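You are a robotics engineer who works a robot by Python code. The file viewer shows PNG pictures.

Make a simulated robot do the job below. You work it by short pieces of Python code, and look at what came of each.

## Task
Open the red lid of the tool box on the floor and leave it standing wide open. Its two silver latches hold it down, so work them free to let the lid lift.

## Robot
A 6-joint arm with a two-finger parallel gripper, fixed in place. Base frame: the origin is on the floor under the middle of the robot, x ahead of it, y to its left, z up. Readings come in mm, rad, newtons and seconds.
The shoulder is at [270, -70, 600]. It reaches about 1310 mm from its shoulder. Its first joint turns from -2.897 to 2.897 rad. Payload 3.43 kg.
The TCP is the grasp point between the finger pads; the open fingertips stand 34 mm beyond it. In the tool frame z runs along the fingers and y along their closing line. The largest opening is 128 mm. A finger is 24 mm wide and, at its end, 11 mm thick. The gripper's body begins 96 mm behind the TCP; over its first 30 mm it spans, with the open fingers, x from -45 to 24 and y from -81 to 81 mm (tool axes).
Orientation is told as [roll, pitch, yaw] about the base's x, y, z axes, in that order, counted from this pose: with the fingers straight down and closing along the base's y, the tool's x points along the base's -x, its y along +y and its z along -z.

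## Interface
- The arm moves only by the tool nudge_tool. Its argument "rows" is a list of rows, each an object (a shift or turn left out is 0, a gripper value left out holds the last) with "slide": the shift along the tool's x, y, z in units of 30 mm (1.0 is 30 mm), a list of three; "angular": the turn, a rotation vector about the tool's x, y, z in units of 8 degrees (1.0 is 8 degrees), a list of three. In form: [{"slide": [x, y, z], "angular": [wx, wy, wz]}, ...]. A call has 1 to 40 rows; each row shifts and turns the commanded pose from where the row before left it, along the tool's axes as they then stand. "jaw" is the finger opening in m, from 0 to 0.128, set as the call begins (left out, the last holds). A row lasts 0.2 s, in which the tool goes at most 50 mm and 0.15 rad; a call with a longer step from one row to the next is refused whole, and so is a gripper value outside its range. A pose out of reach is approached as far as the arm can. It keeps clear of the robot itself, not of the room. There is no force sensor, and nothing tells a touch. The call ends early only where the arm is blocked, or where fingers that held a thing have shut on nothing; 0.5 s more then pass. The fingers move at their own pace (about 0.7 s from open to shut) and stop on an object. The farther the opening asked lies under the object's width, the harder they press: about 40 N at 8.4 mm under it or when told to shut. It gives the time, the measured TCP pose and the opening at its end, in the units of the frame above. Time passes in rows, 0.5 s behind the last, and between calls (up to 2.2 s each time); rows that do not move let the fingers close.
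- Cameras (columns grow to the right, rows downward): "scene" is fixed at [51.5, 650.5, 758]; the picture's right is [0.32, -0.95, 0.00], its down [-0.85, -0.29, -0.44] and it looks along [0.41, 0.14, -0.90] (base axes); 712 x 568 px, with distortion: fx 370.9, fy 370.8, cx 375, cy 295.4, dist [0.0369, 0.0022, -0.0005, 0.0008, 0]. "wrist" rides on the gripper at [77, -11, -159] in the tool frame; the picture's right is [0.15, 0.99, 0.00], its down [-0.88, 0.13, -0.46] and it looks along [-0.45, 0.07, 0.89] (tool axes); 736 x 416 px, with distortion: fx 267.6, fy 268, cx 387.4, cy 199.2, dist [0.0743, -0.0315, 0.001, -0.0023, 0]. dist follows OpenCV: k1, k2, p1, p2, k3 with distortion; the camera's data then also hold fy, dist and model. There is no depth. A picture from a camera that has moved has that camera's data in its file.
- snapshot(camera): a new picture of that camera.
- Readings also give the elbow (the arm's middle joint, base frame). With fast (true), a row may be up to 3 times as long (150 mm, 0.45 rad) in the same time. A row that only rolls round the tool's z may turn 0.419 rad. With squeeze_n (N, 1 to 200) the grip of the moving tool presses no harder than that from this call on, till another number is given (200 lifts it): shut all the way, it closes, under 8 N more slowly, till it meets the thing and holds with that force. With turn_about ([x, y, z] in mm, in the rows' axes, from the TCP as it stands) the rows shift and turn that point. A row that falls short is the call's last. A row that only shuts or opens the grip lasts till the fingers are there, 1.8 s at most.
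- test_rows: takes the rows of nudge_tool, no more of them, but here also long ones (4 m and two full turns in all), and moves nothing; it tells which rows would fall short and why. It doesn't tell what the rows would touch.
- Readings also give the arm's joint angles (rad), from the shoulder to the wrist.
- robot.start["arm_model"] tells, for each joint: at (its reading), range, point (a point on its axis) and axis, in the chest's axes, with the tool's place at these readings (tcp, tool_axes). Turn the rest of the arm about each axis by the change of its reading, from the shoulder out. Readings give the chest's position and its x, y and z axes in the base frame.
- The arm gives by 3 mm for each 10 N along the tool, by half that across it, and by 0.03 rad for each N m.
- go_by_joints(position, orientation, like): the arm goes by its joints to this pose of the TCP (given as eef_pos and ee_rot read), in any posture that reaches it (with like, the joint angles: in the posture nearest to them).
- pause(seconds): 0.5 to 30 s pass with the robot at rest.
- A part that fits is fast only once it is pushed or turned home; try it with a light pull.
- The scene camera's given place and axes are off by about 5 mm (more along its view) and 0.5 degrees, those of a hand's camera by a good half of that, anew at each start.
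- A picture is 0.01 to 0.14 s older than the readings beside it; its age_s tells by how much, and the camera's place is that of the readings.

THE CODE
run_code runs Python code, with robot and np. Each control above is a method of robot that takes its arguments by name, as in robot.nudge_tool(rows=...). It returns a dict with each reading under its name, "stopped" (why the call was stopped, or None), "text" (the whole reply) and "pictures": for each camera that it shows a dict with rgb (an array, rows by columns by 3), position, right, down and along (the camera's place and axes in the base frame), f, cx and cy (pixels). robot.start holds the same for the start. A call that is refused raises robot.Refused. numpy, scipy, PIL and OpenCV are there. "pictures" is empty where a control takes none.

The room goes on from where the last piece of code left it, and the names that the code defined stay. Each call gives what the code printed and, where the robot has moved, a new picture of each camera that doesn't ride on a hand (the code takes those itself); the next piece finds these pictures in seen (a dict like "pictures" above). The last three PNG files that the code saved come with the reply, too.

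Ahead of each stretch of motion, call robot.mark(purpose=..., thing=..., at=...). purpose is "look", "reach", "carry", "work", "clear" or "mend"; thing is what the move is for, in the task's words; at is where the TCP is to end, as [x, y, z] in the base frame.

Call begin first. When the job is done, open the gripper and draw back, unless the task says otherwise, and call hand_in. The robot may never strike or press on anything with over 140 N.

Request:
begin()

```text
The code runs in /workdir/runs/start0.
t: 0.0
eef_pos: [142.1, 580.8, 520.5]
ee_rot: [0.0, 0.002, 0.0]
width: 127.8
joint angles: [-1.765, 0.457, 0.0, 1.918, 0.002, 0.766, 1.763]
elbow: [211.8, 214.4, 1094.4]
chest position: [270.0, 0.1, 598.5]
chest axes: [[1.0, 0.0, -0.0009], [0.0, 1.0, -0.0015], [0.0009, 0.0015, 1.0]]
at 0 s; pictures: scene
```

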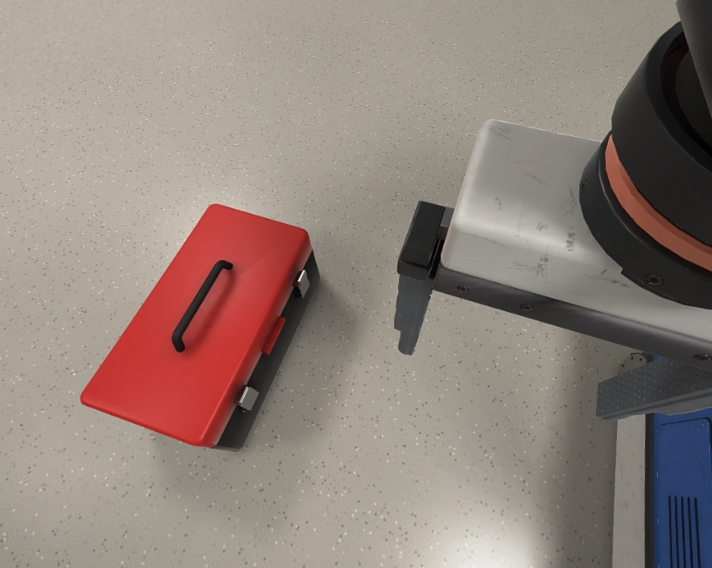

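```python
import json
from PIL import Image
s=robot.start
for k,v in s.items():
    if k!='pictures': print(k, v)
for k,v in s['pictures'].items():
    print(k,{a:(b if a!='rgb' else b.shape) for a,b in v.items()})
r=robot.snapshot(camera='wrist')
print(r['text'])
w0=r['pictures']['wrist']
print({a:(b if a!='rgb' else b.shape) for a,b in w0.items()})
Image.fromarray(w0['rgb']).resize((1472,832),Image.LANCZOS).save('w0.png')
sc0=s['pictures']['scene']
Image.fromarray(sc0['rgb']).crop((60,180,360,480)).resize((1200,1200),Image.LANCZOS).save('s0.png')
```

```text
stopped None
text t: 0.0
eef_pos: [142.1, 580.8, 520.5]
ee_rot: [0.0, 0.002, 0.0]
width: 127.8
joint angles: [-1.765, 0.457, 0.0, 1.918, 0.002, 0.766, 1.763]
elbow: [211.8, 214.4, 1094.4]
chest position: [270.0, 0.1, 598.5]
chest axes: [[1.0, 0.0, -0.0009], [0.0, 1.0, -0.0015], [0.0009, 0.0015, 1.0]]
t 0.0
eef_pos [142.1, 580.8, 520.5]
ee_rot [0.0, 0.002, 0.0]
width 127.8
joint angles [-1.765, 0.457, 0.0, 1.918, 0.002, 0.766, 1.763]
elbow [211.8, 214.4, 1094.4]
chest position [270.0, 0.1, 598.5]
chest axes [[1.0, 0.0, -0.0009], [0.0, 1.0, -0.0015], [0.0009, 0.0015, 1.0]]
arm_model {'at': [-1.764, 0.45693, 0.0, 1.91759, 0.00122, 0.7662, 1.76243], 'range': [[-2.86234, 2.86234], [-1.46608, 2.05949], [0.0, 0.0], [0.03491, 2.56563], [-2.86234, 2.86234], [-2.00713, 2.00713], [-3.00197, 3.00197]], 'point': [[-0.4, -70.6, -163.6], [-0.6, -70.9, 1.4], [-15.2, 3.2, 155.6], [-57.2, 215.8, 495.6], [-84.1, 353.9, 414.6], [-128.1, 580.1, 176.2], [-128.1, 580.2, 106.2]], 'axis': [[0.0009, 0.0015, -1.0], [-0.9814, -0.192, -0.0012], [0.0, 0.0, 0.0], [-0.9814, -0.192, -0.0012], [-0.1326, 0.6822, -0.7191], [-0.9816, -0.1911, -0.0004], [0.0, 0.0021, -1.0]], 'slides': [False, False, False, False, False, False, False], 'tcp': [-128.1,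 580.6, -74.8], 'tool_axes': [[-1.0, -0.0007, 0.0], [-0.0007, 1.0, 0.0021], [0.0, 0.0021, -1.0]]}
scene {'position': array([ 51.5, 650.5, 758. ]), 'right': array([ 0.3229, -0.9464,  0.    ]), 'down': array([-0.8512, -0.2904, -0.4373]), 'along': array([ 0.4139,  0.1412, -0.8993]), 'f': 370.9, 'cx': 375.0, 'cy': 295.4, 'fy': 370.8, 'dist': array([ 0.0369,  0.0022, -0.0005,  0.0008,  0.    ]), 'model': 'radial', 'age_s': 0.038, 'rgb': (568, 712, 3)}
wrist {'position': array([ 66.2, 572. , 678.9]), 'right': array([-1.471e-01,  9.891e-01, -3.000e-04]), 'down': array([0.8811, 0.1311, 0.4543]), 'along': array([ 0.4495,  0.0667, -0.8908]), 'f': 267.6, 'cx': 387.4, 'cy': 199.2, 'fy': 268.0, 'dist': array([ 0.0743, -0.0315,  0.001 , -0.0023,  0.    ]), 'model': 'radial', 'age_s': 0.047, 'rgb': (416, 736, 3)}
taken
{'position': array([ 66.2, 572. , 678.9]), 'right': array([-1.471e-01,  9.891e-01, -3.000e-04]), 'down': array([0.8811, 0.1311, 0.4543]), 'along': array([ 0.4495,  0.0667, -0.8908]), 'f': 267.6, 'cx': 387.4, 'cy': 199.2, 'fy': 268.0, 'dist': array([ 0.0743, -0.0315,  0.001 , -0.0023,  0.    ]), 'model': 'radial', 'age_s': 0.047, 'rgb': (416, 736, 3)}
at 0 s; pictures: w0.png, s0.png
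```

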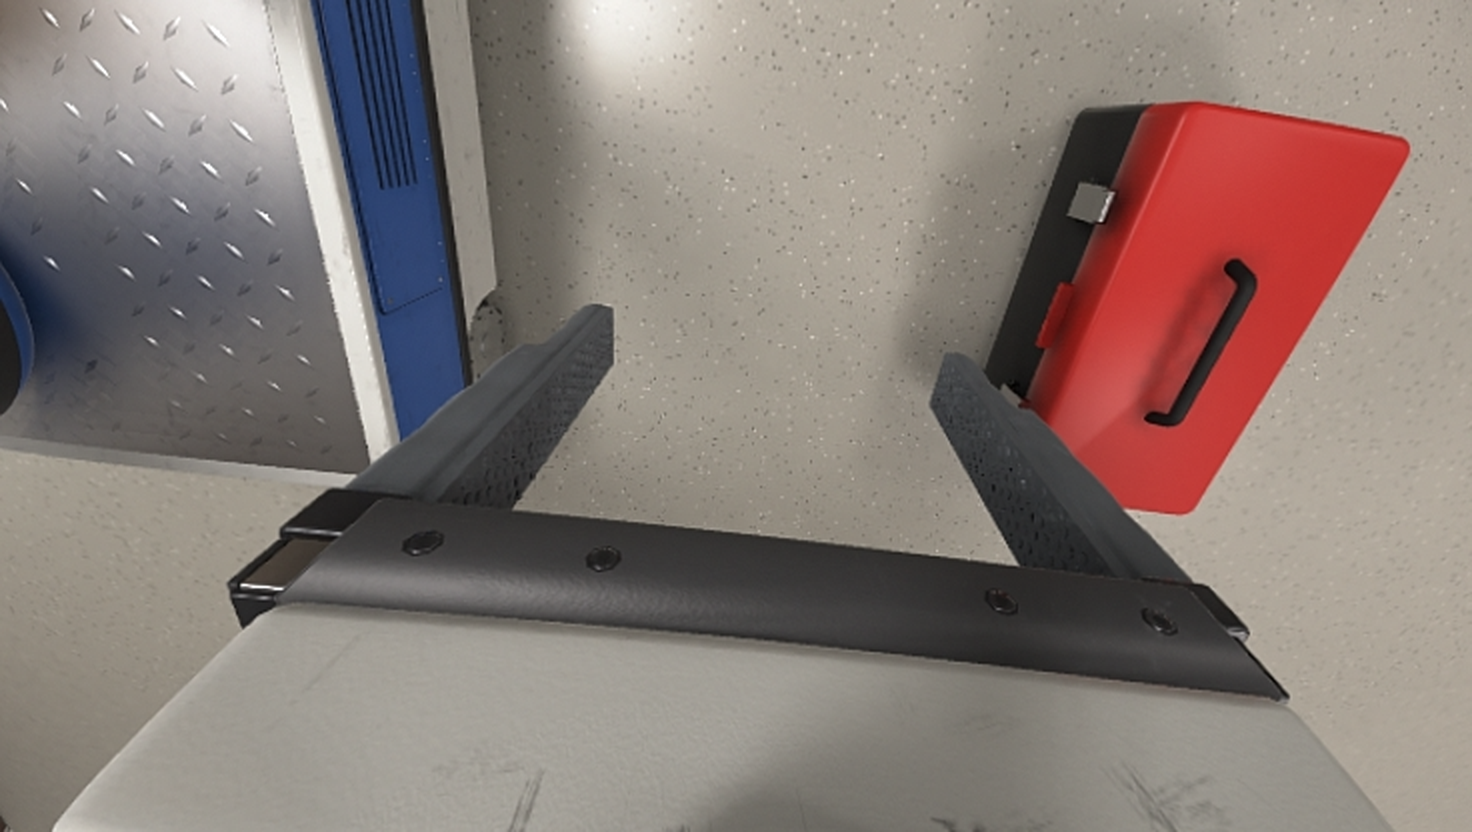

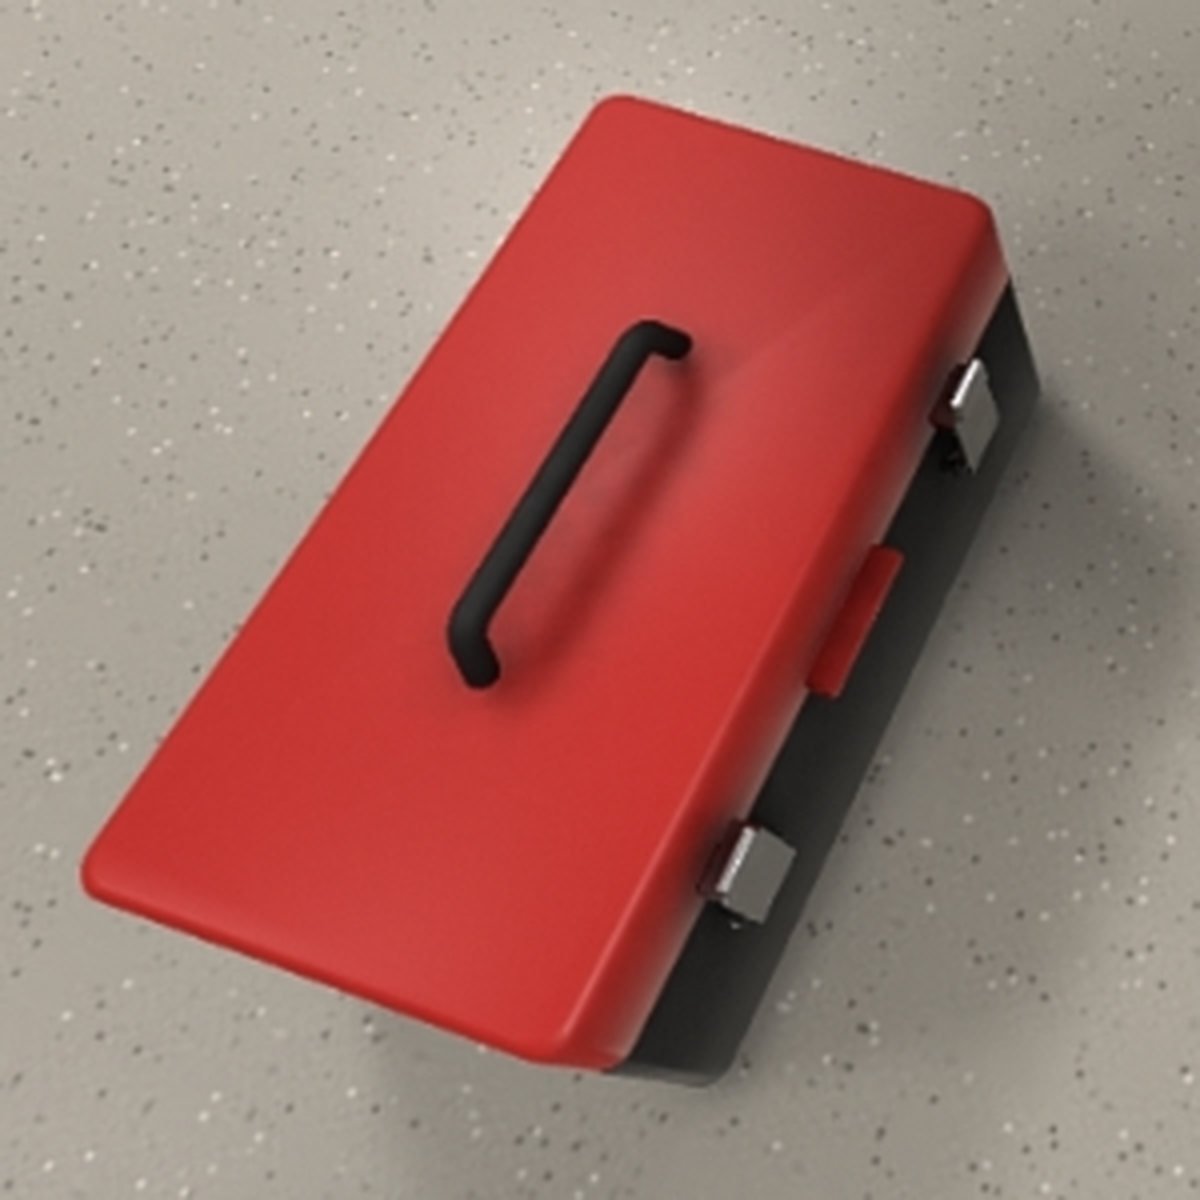

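```python
import cv2
from scipy.spatial.transform import Rotation as Rot
def K(c): return np.array([[c['f'],0,c['cx']],[0,c['fy'],c['cy']],[0,0,1.]])
def Rc(c):
    M=np.array([c['right'],c['down'],c['along']]).T
    u,_,vt=np.linalg.svd(M); return u@vt
def ray(c,uv):
    p=cv2.undistortPoints(np.array([[uv]],float),K(c),np.array(c['dist'],float))[0,0]
    d=Rc(c)@np.array([p[0],p[1],1.]); return np.array(c['position'],float),d/np.linalg.norm(d)
def proj(c,P):
    P=np.atleast_2d(np.array(P,float)); Q=(P-c['position'])@Rc(c)
    return cv2.projectPoints(Q,np.zeros(3),np.zeros(3),K(c),np.array(c['dist'],float))[0][:,0]
def onz(c,uv,z):
    o,d=ray(c,uv); return o+d*(z-o[2])/d[2]
def tri(*obs):
    A=np.zeros((3,3));b=np.zeros(3);rs=[ray(c,uv) for c,uv in obs]
    for o,d in rs:
        M=np.eye(3)-np.outer(d,d);A+=M;b+=M@o
    P=np.linalg.solve(A,b)
    return P,[np.linalg.norm(np.cross(P-o,d)) for o,d in rs]
def crop(c,box,k,name,gamma=1.0):
    im=c['rgb']
    if gamma!=1: im=(255*(im/255.)**gamma).astype(np.uint8)
    im=Image.fromarray(im).crop(box); im=im.resize((im.width*k,im.height*k),Image.BICUBIC)
    if name: im.save(name)
    return im
np.set_printoptions(precision=1,suppress=True)
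a=crop(sc0,(225,372,275,422),14,None,0.7);b=crop(sc0,(280,258,330,308),14,None,0.7)
im=Image.new('RGB',(1400,700));im.paste(a,(0,0));im.paste(b,(700,0));im.save('a.png')
crop(w0,(480,40,720,270),5,'b.png',0.7)
crop(w0,(520,78,570,128),16,'c.png',0.7)
```

```text
at 0 s; pictures: a.png, b.png, c.png
```

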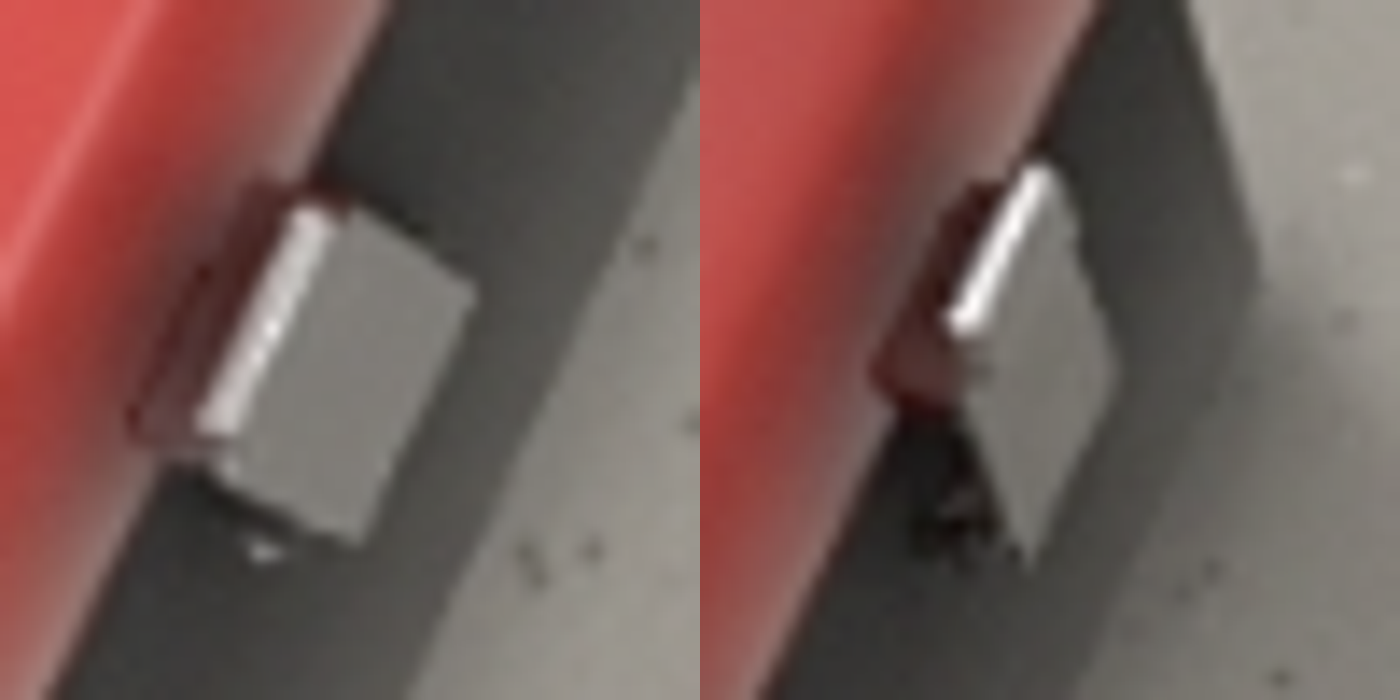

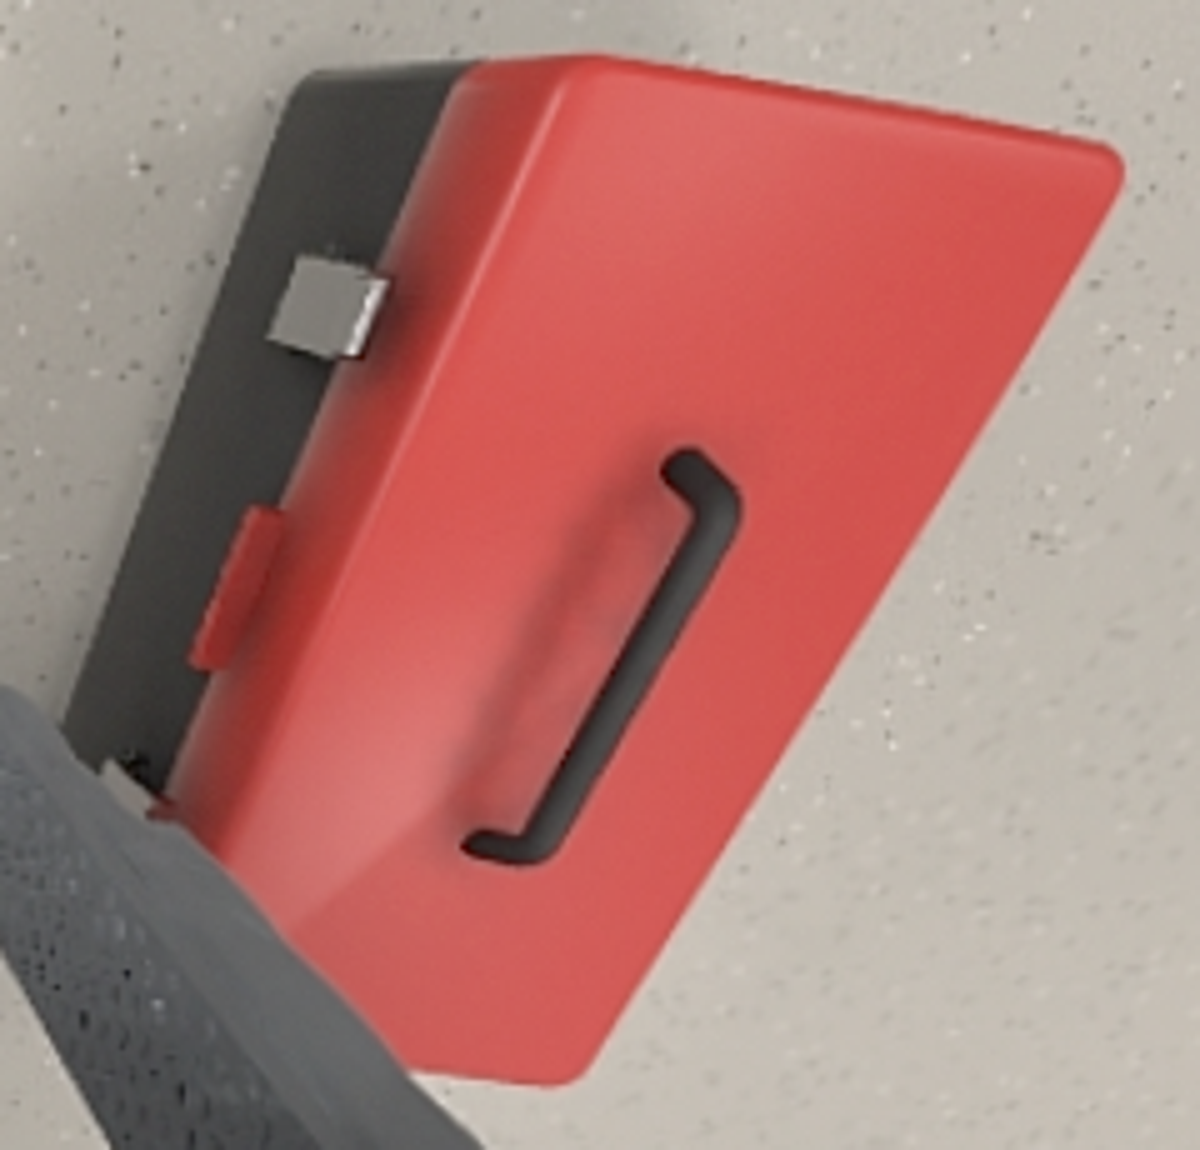

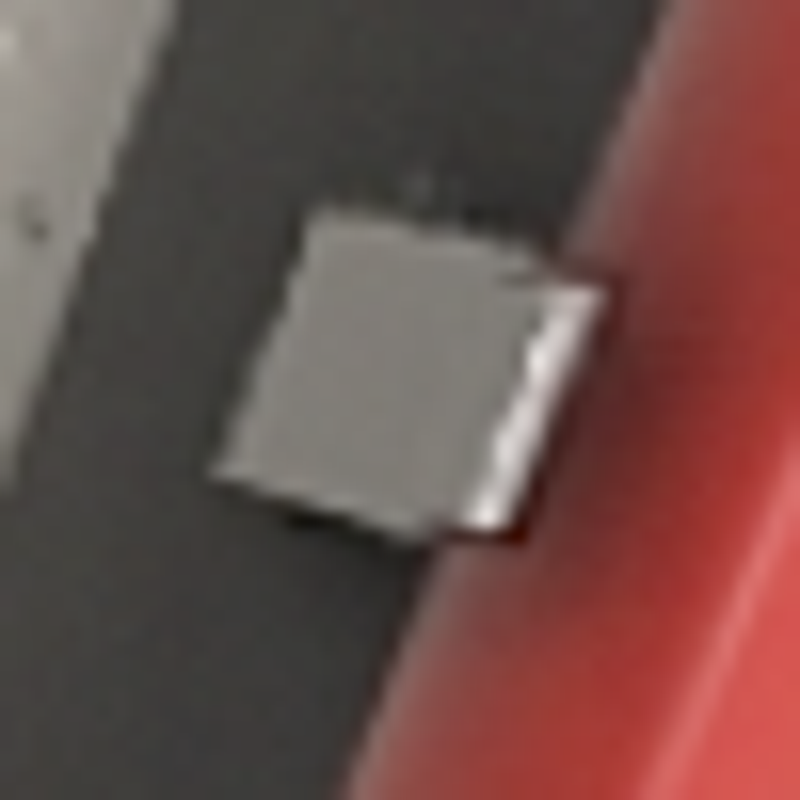

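```python
S=lambda x,y:(60+x/4-.5,180+y/4-.5)
W=lambda x,y:(480+x/5-.5,40+y/5-.5)
Sa=lambda x,y:(225+x/14-.5,372+y/14-.5)
Sb=lambda x,y:(280+(x-700)/14-.5,258+y/14-.5)
Wc=lambda x,y:(520+x/16-.5,78+y/16-.5)
pairs={'handle foot near':(S(480,672),W(683,470)),'handle foot far':(S(677,345),W(478,845)),
'tab near':(S(836,697),W(250,507)),'tab far':(S(903,552),W(192,665)),
'lid back near':(S(82,885),W(1125,155)),'lid back far':(S(610,95),W(572,1085)),
'floor front near':(S(725,1085),W(300,78)),
'latch low near':(Sa(360,547),Wc(312,210)),'latch low far':(Sa(478,290),Wc(212,475)),
'latch top near':(Sa(198,430),Wc(605,290)),'latch top far':(Sa(300,203),Wc(510,530)),
'lid seam near':(S(620,1065),W(465,68)),
'latch2 low near':(Sb(1030,568),W(108,760))}
for k,(a,b) in pairs.items():
    P,e=tri((sc0,a),(w0,b));print(k,P,np.round(e,1))
print(onz(sc0,S(725,1085),0),onz(w0,W(300,78),0),onz(sc0,S(1040,390),0))
```

```text
handle foot near [ 131.3 1032.2  141.5] [1.6 1.6]
handle foot far [ 301.1 1031.7  142.1] [2.9 2.9]
tab near [178.3 902.7  91.2] [2.6 2.6]
tab far [251.2 901.7  97.9] [3.6 3.6]
lid back near [   4.6 1133.6  137.6] [2.5 2.5]
lid back far [ 422.  1135.7  142.5] [4.2 4.2]
floor front near [ 10.7 907.3 -13.9] [1.6 1.6]
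latch low near [ 79.1 900.5  54.5] [1.8 1.8]
latch low far [113.1 900.9  54.7] [2.3 2.3]
latch top near [ 81.6 897.1 131.4] [1.9 1.9]
latch top far [108.9 899.  129.6] [2.2 2.2]
lid seam near [  8.4 918.1  87.8] [2.3 2.3]
latch2 low near [315.4 899.   62.4] [2. 2.]
[ 12.9 903.    0. ] [ 10.3 900.3   0. ] [403.7 907.1   0. ]
at 0 s; pictures: none, as the robot has not moved
```

```python
R0=np.diag([-1.,1,-1])
def Rof(e): return Rot.from_euler('xyz',e).as_matrix()@R0
def eof(R): return Rot.from_matrix(R@R0).as_euler('xyz')
def Rtilt(t,yaw=0.):
    t=np.radians(t); z=np.array([0,np.sin(t),-np.cos(t)]); y=np.array([-1.,0,0]); x=np.cross(y,z)
    return Rot.from_euler('z',yaw,degrees=True).as_matrix()@np.array([x,y,z]).T
cur={'p':np.array(s['eef_pos']),'R':Rof(s['ee_rot'])}
def rows_of(poses,start=None):
    p,R=start if start else (cur['p'],cur['R']); out=[]
    for q,Q in poses:
        out.append({'slide':(R.T@(np.array(q)-p)/30).tolist(),'angular':(Rot.from_matrix(R.T@Q).as_rotvec()/np.radians(8)).tolist()})
        p,R=np.array(q,float),Q
    return out
def ease(n):
    v=np.minimum(1,np.minimum(np.arange(1,n+1),np.arange(n,0,-1))/3.); return np.cumsum(v)/v.sum()
def line(q,Q,n,start=None):
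    p,R=start if start else (cur['p'],cur['R']); rv=Rot.from_matrix(R.T@Q).as_rotvec()
    return [(p+(np.array(q)-p)*u,R@Rot.from_rotvec(rv*u).as_matrix()) for u in ease(n)]
def go(poses,**kw):
    r=robot.nudge_tool(rows=rows_of(poses),**kw)
    cur['p'],cur['R']=np.array(poses[-1][0],float),poses[-1][1]
    cur['m']=r
    print('stopped',r['stopped'],'t',r['t'],'pos',r['eef_pos'],'err',np.array(r['eef_pos'])-cur['p'],'rot err deg',np.degrees(Rot.from_matrix(Rof(r['ee_rot'])@cur['R'].T).as_rotvec()),'width',r['width'],'q',r['joint angles'])
    return r
def snap(c='wrist'): return robot.snapshot(camera=c)['pictures'][c]
P=line([100,790,225],Rtilt(35),16)
print(robot.test_rows(rows=rows_of(P))['text'])
for t in (45,55,65):
  for a in (95,105,115):
    g=np.array([212,1115-220*np.cos(np.radians(a)),105+220*np.sin(np.radians(a))]);Q=Rtilt(t)
    print(t,a,robot.test_rows(rows=rows_of([P[-1],(g-26*Q[:,2],Q)]))['text'])
```

```text
every row is in reach
45 95 every row is in reach
45 105 every row is in reach
45 115 would fall short: row 2 (row 2: the arm is stretched; short by 29.0 mm and 0.017 rad; no clear posture reaches the last pose from here)
55 95 every row is in reach
55 105 every row is in reach
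55 115 every row is in reach
65 95 every row is in reach
65 105 every row is in reach
65 115 every row is in reach
at 0 s; pictures: scene
```

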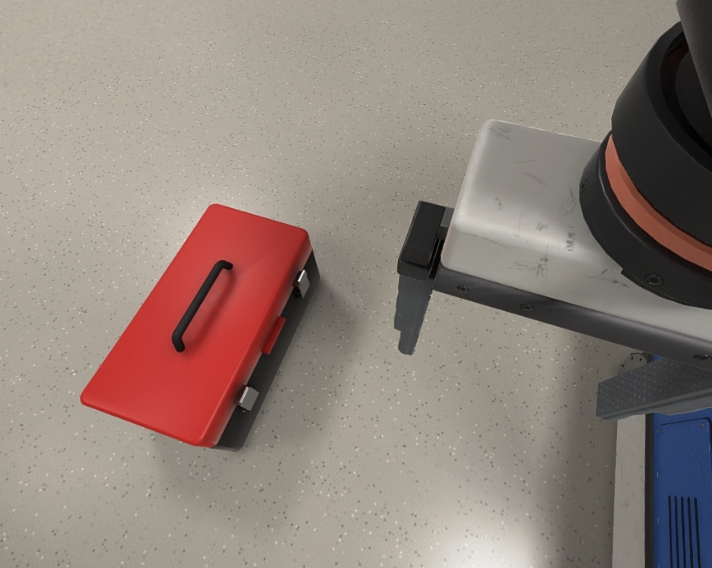

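```python
robot.mark(purpose='reach',thing='first silver latch of the tool box',at=[98,805,215])
r=go(line([98,805,215],Rtilt(35),16),jaw=0.066)
w1=snap();Image.fromarray(w1['rgb']).resize((1472,832),Image.LANCZOS).save('w1.png')
print({a:b for a,b in w1.items() if a!='rgb'})
```

```text
stopped None t 4.5 pos [99.4, 807.5, 218.1] err [1.4 2.5 3.1] rot err deg [-0.2 -0.2 -0.2] width 66.1 q [-1.801, 1.035, 0.0, 1.691, -2.496, 0.225, 2.698]
{'position': array([109.2, 652.7, 302.6]), 'right': array([-1. , -0.1, -0.1]), 'down': array([-0.1,  0.5,  0.9]), 'along': array([-0.1,  0.9, -0.5]), 'f': 267.6, 'cx': 387.4, 'cy': 199.2, 'fy': 268.0, 'dist': array([ 0.1, -0. ,  0. , -0. ,  0. ]), 'model': 'radial', 'age_s': 0.052}
at 4 s; pictures: scene, w1.png
```

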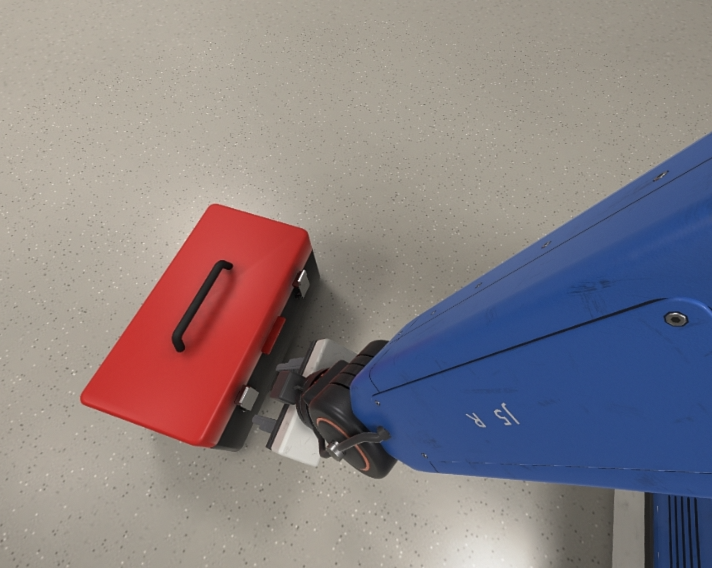

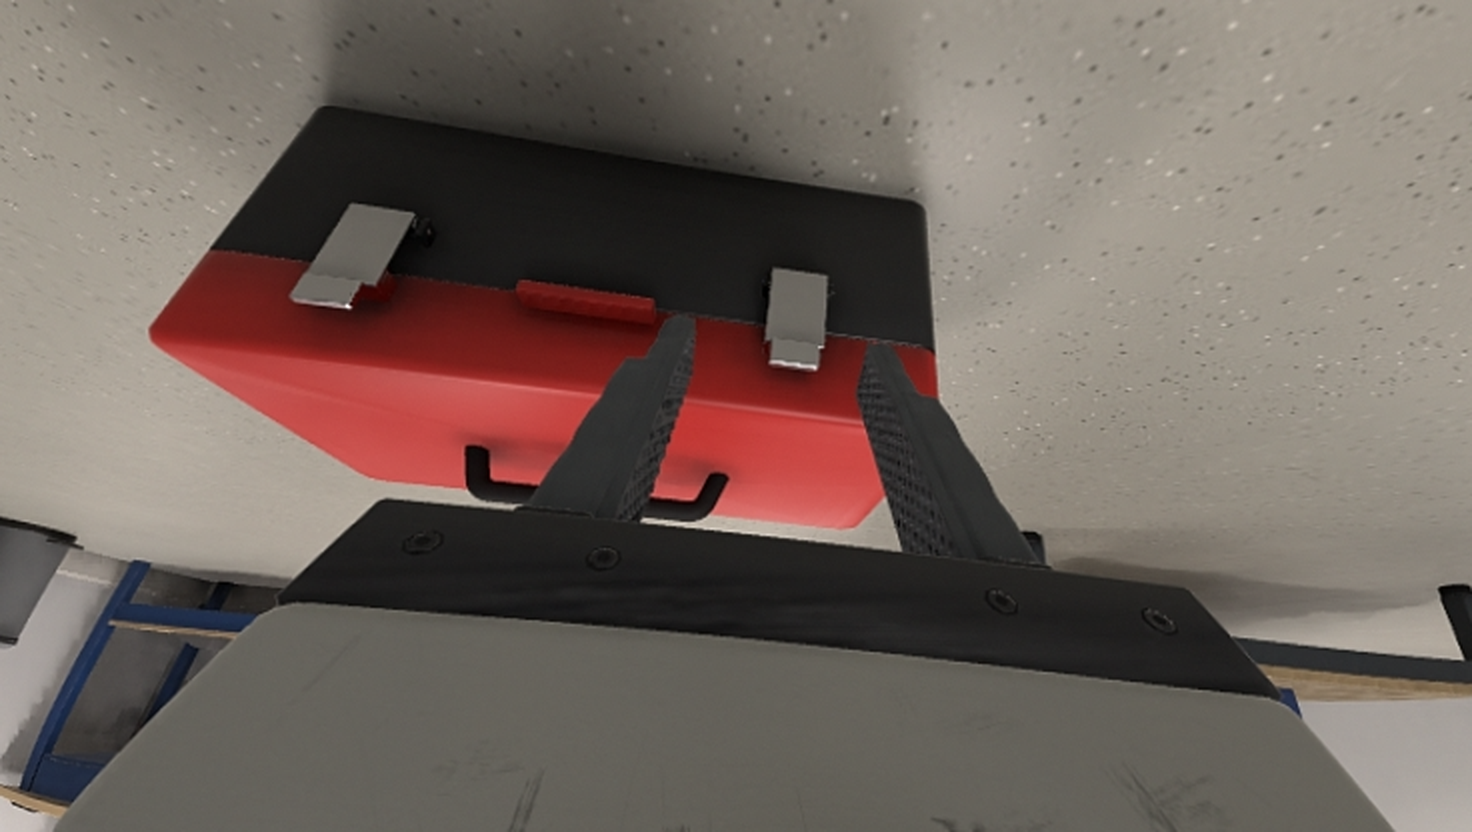

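```python
def avg(cam='wrist',n=4):
    ps=[snap(cam) for _ in range(n)]; c=dict(ps[0]); c['rgb']=np.mean([p['rgb'] for p in ps],0).round().astype(np.uint8); return c
crop(w1,(135,90,235,170),12,'a.png',0.55)
crop(w1,(360,120,440,200),12,'b.png',0.55)
crop(w1,(245,120,345,180),12,'c.png',0.55)
```

```text
at 4 s; pictures: a.png, b.png, c.png
```

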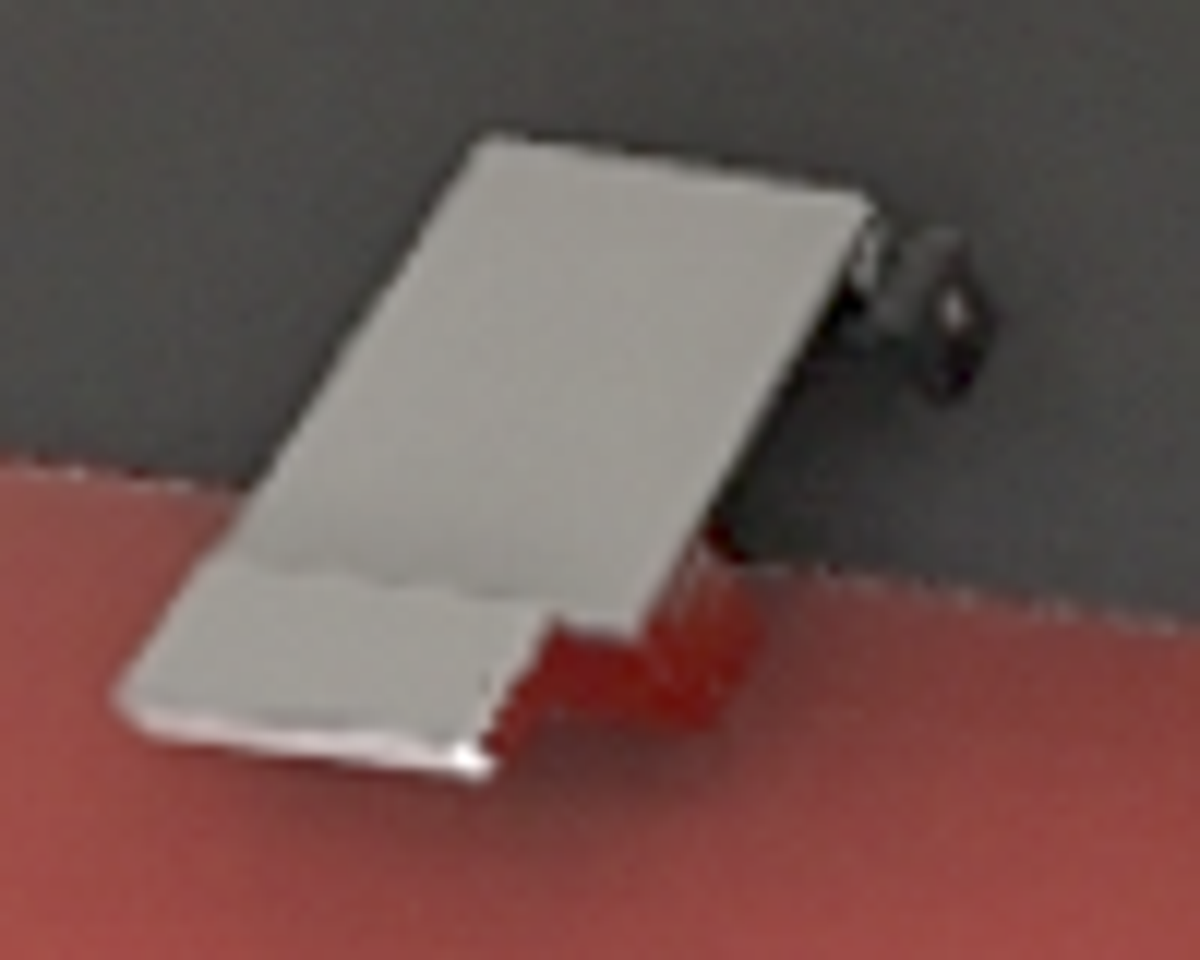

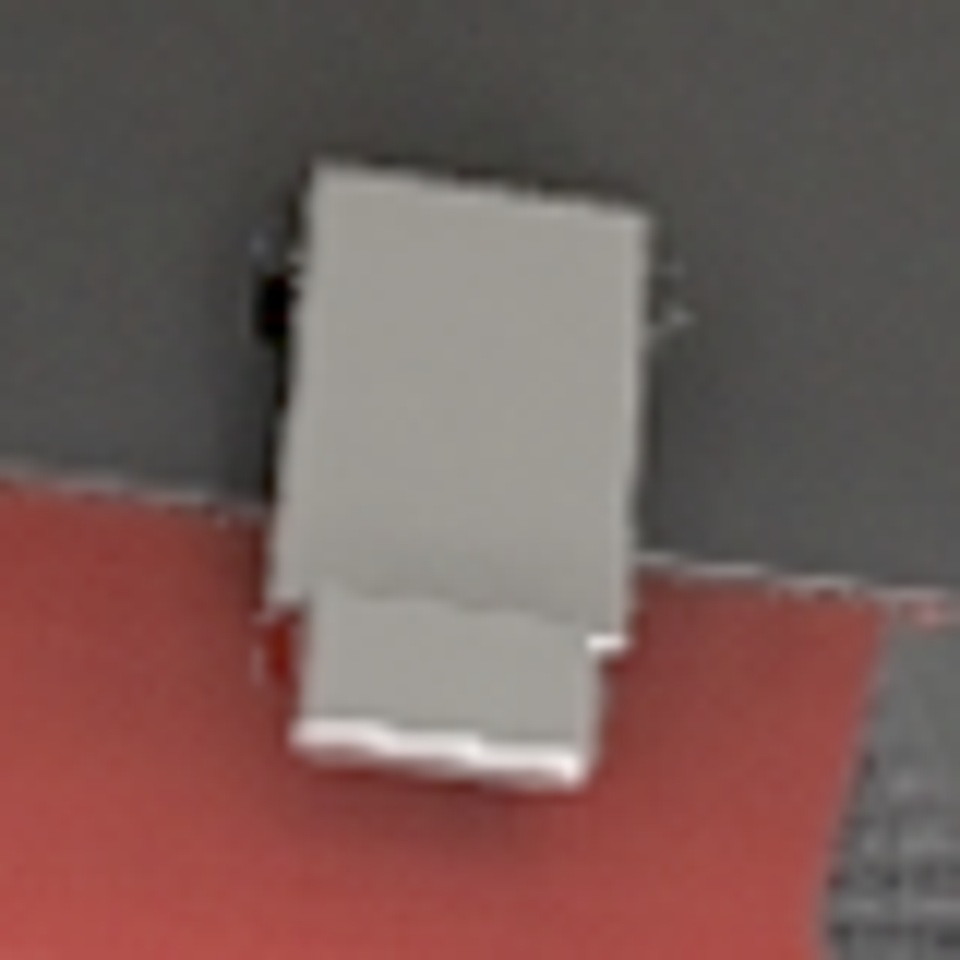

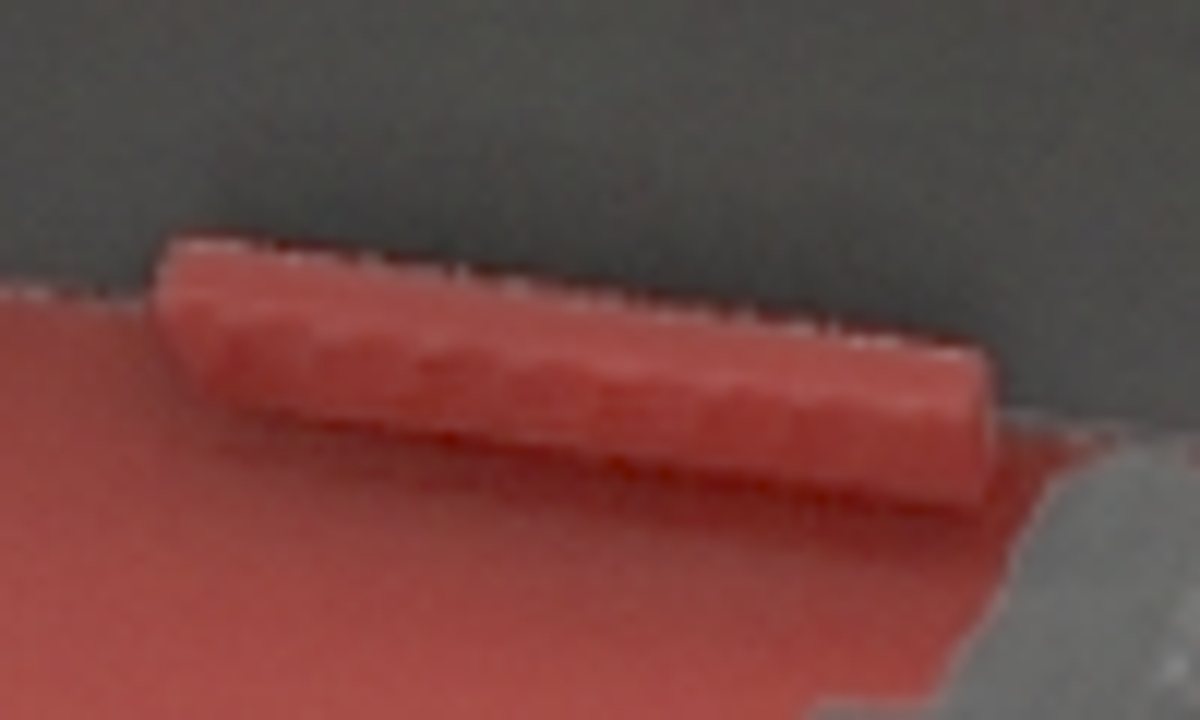

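```python
A1=lambda x,y:(135+x/12-.5,90+y/12-.5)
B1=lambda x,y:(360+x/12-.5,120+y/12-.5)
C1=lambda x,y:(245+x/12-.5,120+y/12-.5)
F=lambda x,y:(x/2-.5,y/2-.5)
obs={
'L1 low -x':[('s',Sa(360,547)),('w0',Wc(312,210)),('w1',B1(650,213))],
'L1 low +x':[('s',Sa(478,290)),('w0',Wc(212,475)),('w1',B1(315,163))],
'L1 sh -x':[('s',Sa(218,475)),('w0',Wc(530,252)),('w1',B1(628,640))],
'L1 sh +x':[('s',Sa(355,208)),('w0',Wc(415,542)),('w1',B1(272,598))],
'L1 top -x':[('s',Sa(212,434)),('w0',Wc(582,288)),('w1',B1(587,772))],
'L1 top +x':[('s',Sa(318,207)),('w0',Wc(485,530)),('w1',B1(293,735))],
'L2 low -x':[('s',Sb(1030,568)),('w0',W(108,760)),('w1',A1(868,197))],
'L2 low +x':[('s',Sb(1120,375)),('w1',A1(485,135))],
'L2 top -x':[('s',Sb(957,330)),('w1',A1(482,765))],
'L2 top +x':[('s',Sb(1042,163)),('w1',A1(118,712))],
'tab -x':[('s',S(836,697)),('w0',W(250,507)),('w1',C1(988,375))],
'tab +x':[('s',S(903,552)),('w0',W(192,665)),('w1',C1(163,260))],
'hf near':[('s',S(480,672)),('w0',W(683,470)),('w1',F(718,478))],
'hf far':[('s',S(677,345)),('w0',W(478,845)),('w1',F(477,451))],
}
cams={'s':sc0,'w0':w0,'w1':w1}
for k,o in obs.items():
    P,e=tri(*[(cams[c],uv) for c,uv in o]); 
    o2=[(cams[c],uv) for c,uv in o if c!='s']
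    print(k,P,np.round(e,1), tri(*o2) if len(o2)>1 else '')
```

```text
L1 low -x [ 75.3 881.3  97.2] [5.6 3.5 5.2] (array([ 74., 872., 106.]), [np.float64(2.5352436997344476), np.float64(2.5352436997345213)])
L1 low +x [107.  883.1  94.9] [5.8 3.5 5.5] (array([104.5, 873.8, 104. ]), [np.float64(2.7825532481312774), np.float64(2.7825532481312574)])
L1 sh -x [ 75.2 883.5 143.4] [5.8 3.8 5.5] (array([ 73.9, 874.6, 150.1]), [np.float64(2.8245633079784858), np.float64(2.8245633079784227)])
L1 sh +x [106.9 883.6 143.8] [5.5 3.7 5.9] (array([104.6, 875.5, 150. ]), [np.float64(3.411498355917317), np.float64(3.411498355917333)])
L1 top -x [ 78.2 881.  159.1] [5.4 3.  5.1] (array([ 76.6, 874.1, 163.7]), [np.float64(2.5827694926687954), np.float64(2.5827694926688434)])
L1 top +x [103.8 882.1 158.4] [5.7 3.2 5.9] (array([101.4, 875. , 163.3]), [np.float64(3.222285026819607), np.float64(3.222285026819627)])
L2 low -x [303.9 890.8  85.6] [4.5 3.8 6.3] (array([298.9, 887.3,  89.7]), [np.float64(4.518556365763794), np.float64(4.518556365763902)])
L2 low +x [338.2 894.7  83.4] [5.2 5.2] 
L2 top -x [308.1 892.8 151.9] [4.8 4.8] 
L2 top +x [335.5 892.9 151.3] [4.8 4.8] 
tab -x [168.1 886.7 126.9] [6.2 4.1 6.8] (array([163.6, 878.7, 133.8]), [np.float64(4.109315166758397), np.float64(4.109315166758456)])
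tab +x [240.5 891.5 122.8] [6.5 3.9 6.7] (array([234.4, 885.7, 128.1]), [np.float64(3.9326957823848514), np.float64(3.932695782384874)])
hf near [ 123.8 1005.5  178.2] [5.4 4.2 5.8] (array([121.3, 996.8, 181.9]), [np.float64(3.561183161101346), np.float64(3.561183161101333)])
hf far [ 283.7 1008.   176.5] [6.  4.9 6.6] (array([ 277.5, 1000.3,  180. ]), [np.float64(4.320245913934736), np.float64(4.320245913934809)])
at 4 s; pictures: none, as the robot has not moved
```

```python
def rect(c,x0=-200,x1=900,y0=350,y1=1400,res=1.0,z=0):
    xs=np.arange(x0,x1,res);ys=np.arange(y0,y1,res);X,Y=np.meshgrid(xs,ys)
    P=np.stack([X,Y,np.full_like(X,z)],-1).reshape(-1,3);Q=(P-c['position'])@Rc(c)
    x=Q[:,0]/Q[:,2];y=Q[:,1]/Q[:,2];k1,k2,p1,p2,_=c['dist'];r2=x*x+y*y;f=1+k1*r2+k2*r2*r2
    u=(x*f+2*p1*x*y+p2*(r2+2*x*x))*c['f']+c['cx'];v=(y*f+p1*(r2+2*y*y)+2*p2*x*y)*c['fy']+c['cy']
    bad=(Q[:,2]<=0)|(r2>2.9);u[bad]=-10;v[bad]=-10
    return cv2.remap(c['rgb'],u.reshape(X.shape).astype('f4'),v.reshape(X.shape).astype('f4'),cv2.INTER_CUBIC)
sc1=seen['scene']
print(sc1['position'],sc1['along'])
ims=[rect(c) for c in (sc0,w0,w1)]
Image.fromarray(np.hstack(ims)).resize((1980,630)).save('a.png')
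Image.fromarray(np.hstack([i[250:750,100:600] for i in ims])).save('b.png')
print(r['text'])
```

```text
[ 51.5 650.5 758. ] [ 0.4  0.1 -0.9]
t: 4.5
eef_pos: [99.4, 807.5, 218.1]
ee_rot: [-0.004, -0.607, 1.569]
width: 66.1
joint angles: [-1.801, 1.035, 0.0, 1.691, -2.496, 0.225, 2.698]
elbow: [151.9, 430.4, 855.3]
joints allow a turn about the tool's z of: [0.349, -5.76]
chest position: [269.9, 0.6, 598.6]
chest axes: [[1.0, 0.0, -0.0008], [0.0, 1.0, -0.0024], [0.0008, 0.0024, 1.0]]
at 4 s; pictures: a.png, b.png
```

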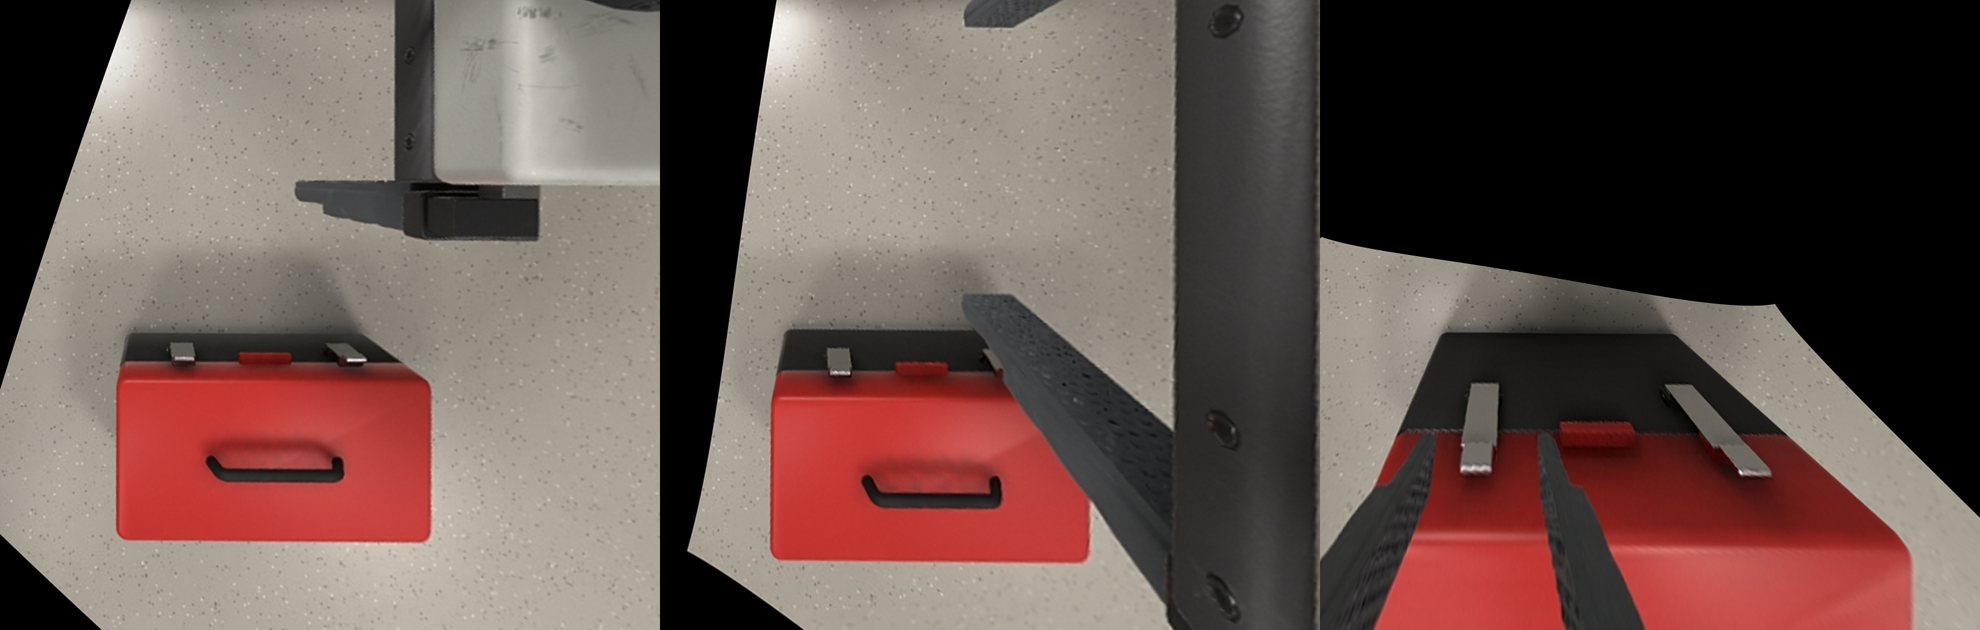

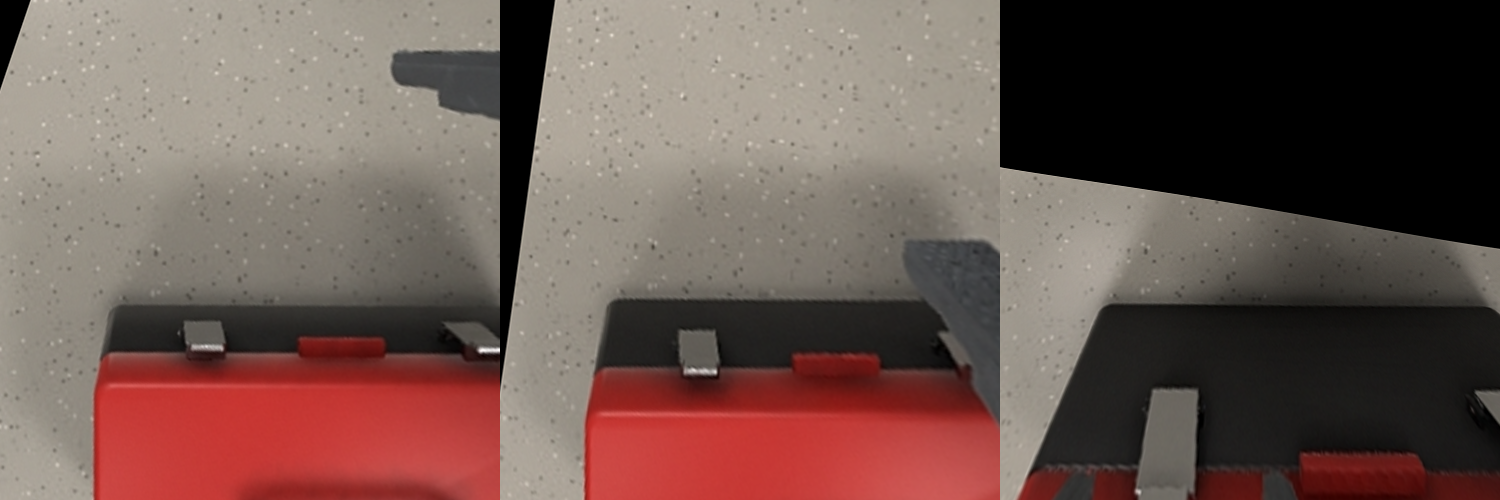

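```python
from scipy.optimize import least_squares
def hp(im):
    g=np.log(im.astype('f4').mean(2)+10); return cv2.GaussianBlur(g,(0,0),1.3)-cv2.GaussianBlur(g,(0,0),4)
def matchfloor(ca,cb,h=22,sr=16,step=35,thr=0.6,x0=-200,y0=350):
    ia,ib=rect(ca),rect(cb);a,b=hp(ia),hp(ib);out=[]
    for y in range(h+sr,a.shape[0]-h-sr,step):
        for x in range(h+sr,a.shape[1]-h-sr,step):
            ok=True
            for im in (ia,ib):
                t=im[y-h-6:y+h+7,x-h-6:x+h+7].astype('f4');tb=cv2.blur(t,(7,7))
                if tb.mean(2).min()<45 or (tb[...,0]/tb[...,1]).max()>1.15 or tb.mean(2).max()/tb.mean(2).min()>1.7: ok=False;break
            if not ok: continue
            m=cv2.matchTemplate(b[y-h-sr:y+h+sr+1,x-h-sr:x+h+sr+1],a[y-h:y+h+1,x-h:x+h+1],cv2.TM_CCOEFF_NORMED)
            j,i=np.unravel_index(m.argmax(),m.shape)
            if m[j,i]<thr or min(i,j)==0 or max(i,j)==2*sr: continue
            dx=.5*(m[j,i-1]-m[j,i+1])/(m[j,i-1]-2*m[j,i]+m[j,i+1]);dy=.5*(m[j-1,i]-m[j+1,i])/(m[j-1,i]-2*m[j,i]+m[j+1,i])
            Pa=np.array([x0+x,y0+y,0.]);Pb=Pa+[i-sr+dx,j-sr+dy,0]
            out.append((proj(ca,Pa)[0],proj(cb,Pb)[0],Pa,Pb-Pa))
    return out
fm={('s','w0'):matchfloor(sc0,w0),('s','w1'):matchfloor(sc0,w1,h=16,step=20),('w0','w1'):matchfloor(w0,w1,h=16,step=20)}
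for k,v in fm.items():
    print(k,len(v))
    for m in v[::max(1,len(v)//10)]: print('  ',m[2],m[3])
def adj(c,d):
    c=dict(c);R=Rc(c);c['position']=c['position']+R@d[:3];R=R@Rot.from_rotvec(np.radians(d[3:6])).as_matrix()
    c['right'],c['down'],c['along']=R.T;return c
def camset(x):
    out={};i=0
    for k,c in cams.items():
        if k.startswith('s'): out[k]=adj(c,x[:6])
        else: out[k]=adj(adj(c,x[6:12]),x[12+6*i:18+6*i]);i+=1
    return out
def rays(c,uv):
    p=cv2.undistortPoints(np.array(uv,float)[:,None],K(c),np.array(c['dist'],float))[:,0]
    return np.c_[p,np.ones(len(p))]@Rc(c).T
def resid(x,verbose=False):
    cs=camset(x);res=[x[:6]/[4,4,6,.4,.4,.4],x[6:12]/[2.5,2.5,3.5,.25,.25,.25],(x[12:].reshape(-1,6)/[.7,.7,.7,.12,.12,.12]).ravel()]
    for (a,b),v in fm.items():
        if not v: continue
        d=rays(cs[b],[m[1] for m in v]);P=cs[b]['position']-d*(cs[b]['position'][2]/d[:,2:3])
        e=(proj(cs[a],P)-np.array([m[0] for m in v])).ravel()
        if verbose: print(a,b,'median',np.median(abs(e)),'max',abs(e).max())
        e=e/.4; res.append(e/(1+(e/2)**2)**.5)
    for k,o in obs.items():
        P,er=tri(*[(cs[c],uv) for c,uv in o])
        e=np.concatenate([proj(cs[c],P)[0]-uv for c,uv in o]);res.append(e/.7)
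        if verbose: print(k,P,e)
    return np.concatenate(res)
def BA():
    global X,cs
    n=sum(not k.startswith('s') for k in cams)
    so=least_squares(resid,np.zeros(12+6*n),diff_step=None,x_scale=1);X=so.x;cs=camset(X)
    with np.printoptions(precision=2): print(X.reshape(-1,6));print(np.sqrt(np.diag(np.linalg.inv(so.jac.T@so.jac)))[:12])
    resid(X,True)
BA()
```

```text
('s', 'w0') 202
   [ 48. 388.   0.] [-1.1  1.5  0. ]
   [118. 458.   0.] [-2.7  0.6  0. ]
   [398. 493.   0.] [-7.9  1.   0. ]
   [258. 563.   0.] [-5.4 -0.7  0. ]
   [118. 633.   0.] [-3.1 -2.3  0. ]
   [188. 703.   0.] [-4.8 -3.5  0. ]
   [188. 773.   0.] [-4.8 -4.6  0. ]
   [363. 808.   0.] [-8.3 -4.8  0. ]
   [538. 843.   0.] [-11.   -5.1   0. ]
   [ -92. 1158.    0.] [ -1.6 -10.4   0. ]
   [ 503. 1333.    0.] [-11.2 -12.9   0. ]
('s', 'w1') 126
   [-108.  802.    0.] [-7.4 -1.2  0. ]
   [ 32. 822.   0.] [-9.6 -1.3  0. ]
   [ 52. 842.   0.] [-10.1  -1.7   0. ]
   [-68. 862.   0.] [-8.1 -2.2  0. ]
   [192. 862.   0.] [-12.4  -1.7   0. ]
   [-48. 882.   0.] [-8.5 -2.5  0. ]
   [-88. 922.   0.] [-8.1 -2.9  0. ]
   [-88. 962.   0.] [-8.  -3.6  0. ]
   [ -88. 1002.    0.] [-8.2 -4.2  0. ]
   [-168. 1062.    0.] [-7. -5.  0.]
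   [-148. 1122.    0.] [-7.3 -5.8  0. ]
('w0', 'w1') 64
   [-48. 802.   0.] [-7.3  4.3  0. ]
   [ 32. 822.   0.] [-7.5  4.2  0. ]
   [ -8. 842.   0.] [-7.2  4.3  0. ]
   [112. 842.   0.] [-7.1  4.2  0. ]
   [-48. 862.   0.] [-7.2  4.1  0. ]
   [ 72. 862.   0.] [-7.1  4.2  0. ]
   [212. 862.   0.] [-7.1  4.2  0. ]
   [492. 882.   0.] [-7.7  3.7  0. ]
   [532. 902.   0.] [-7.   4.3  0. ]
   [-68. 942.   0.] [-7.1  4.3  0. ]
   [-68. 982.   0.] [-7.   4.2  0. ]
[[ 4.84  7.03  2.49 -0.25 -0.16 -0.04]
 [-2.28 -1.25 -7.62  0.03 -0.04  0.05]
 [ 0.27 -0.23 -0.15  0.01 -0.05  0.01]
 [-0.44  0.14 -0.16 -0.    0.04  0.  ]]
[1.29 1.26 1.76 0.12 0.16 0.17 1.1  0.87 1.44 0.1  0.15 0.14]
s w0 median 0.06426695348974931 max 0.5243151672532917
s w1 median 0.052466433700743664 max 7.495474727580188
w0 w1 median 0.03798791143722724 max 2.268624313159762
L1 low -x [ 72.3 878.8  94.9] [ 0.1 -0.1  0.1 -0.   0.2 -0.1]
L1 low +x [104.4 879.7  94.1] [ 0.  -0.   0.   0.2  0.3 -0. ]
L1 sh -x [ 72.3 880.3 142.8] [ 0.2 -0.   0.2 -0.1 -0.1 -0.1]
L1 sh +x [104.2 879.5 144.3] [ 0.  -0.2  0.  -0.2 -0.   0. ]
L1 top -x [ 75.3 877.5 159. ] [-0.2 -0.1 -0.3  0.2  0.4  0.1]
L1 top +x [101.2 878.  159.1] [-0.2  0.  -0.3  0.  -0.   0.1]
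L2 low -x [296.9 880.3  94.9] [ 0.  -0.6 -0.1 -0.5 -0.2  0.1]
L2 low +x [327.8 880.1  94.9] [ 0. -0.  0.  0.]
L2 top -x [299.7 879.  159.8] [ 0.2 -0.1  0.5  0.1]
L2 top +x [325.9 878.8 159.7] [ 0.1 -0.1  0.3  0.1]
tab -x [165.2 880.6 129.8] [-0.1  0.2  0.1 -0.  -0.4 -0.1]
tab +x [235.8 882.9 128.9] [-0.4  0.4 -0.3  0.2 -0.3  0.1]
hf near [121.1 999.5 180.6] [ 0.1 -0.6 -0.1 -0.3  0.3  0. ]
hf far [279.1 998.8 181.1] [-0.  -0.1  0.  -0.1 -0.1 -0. ]
at 4 s; pictures: none, as the robot has not moved
```

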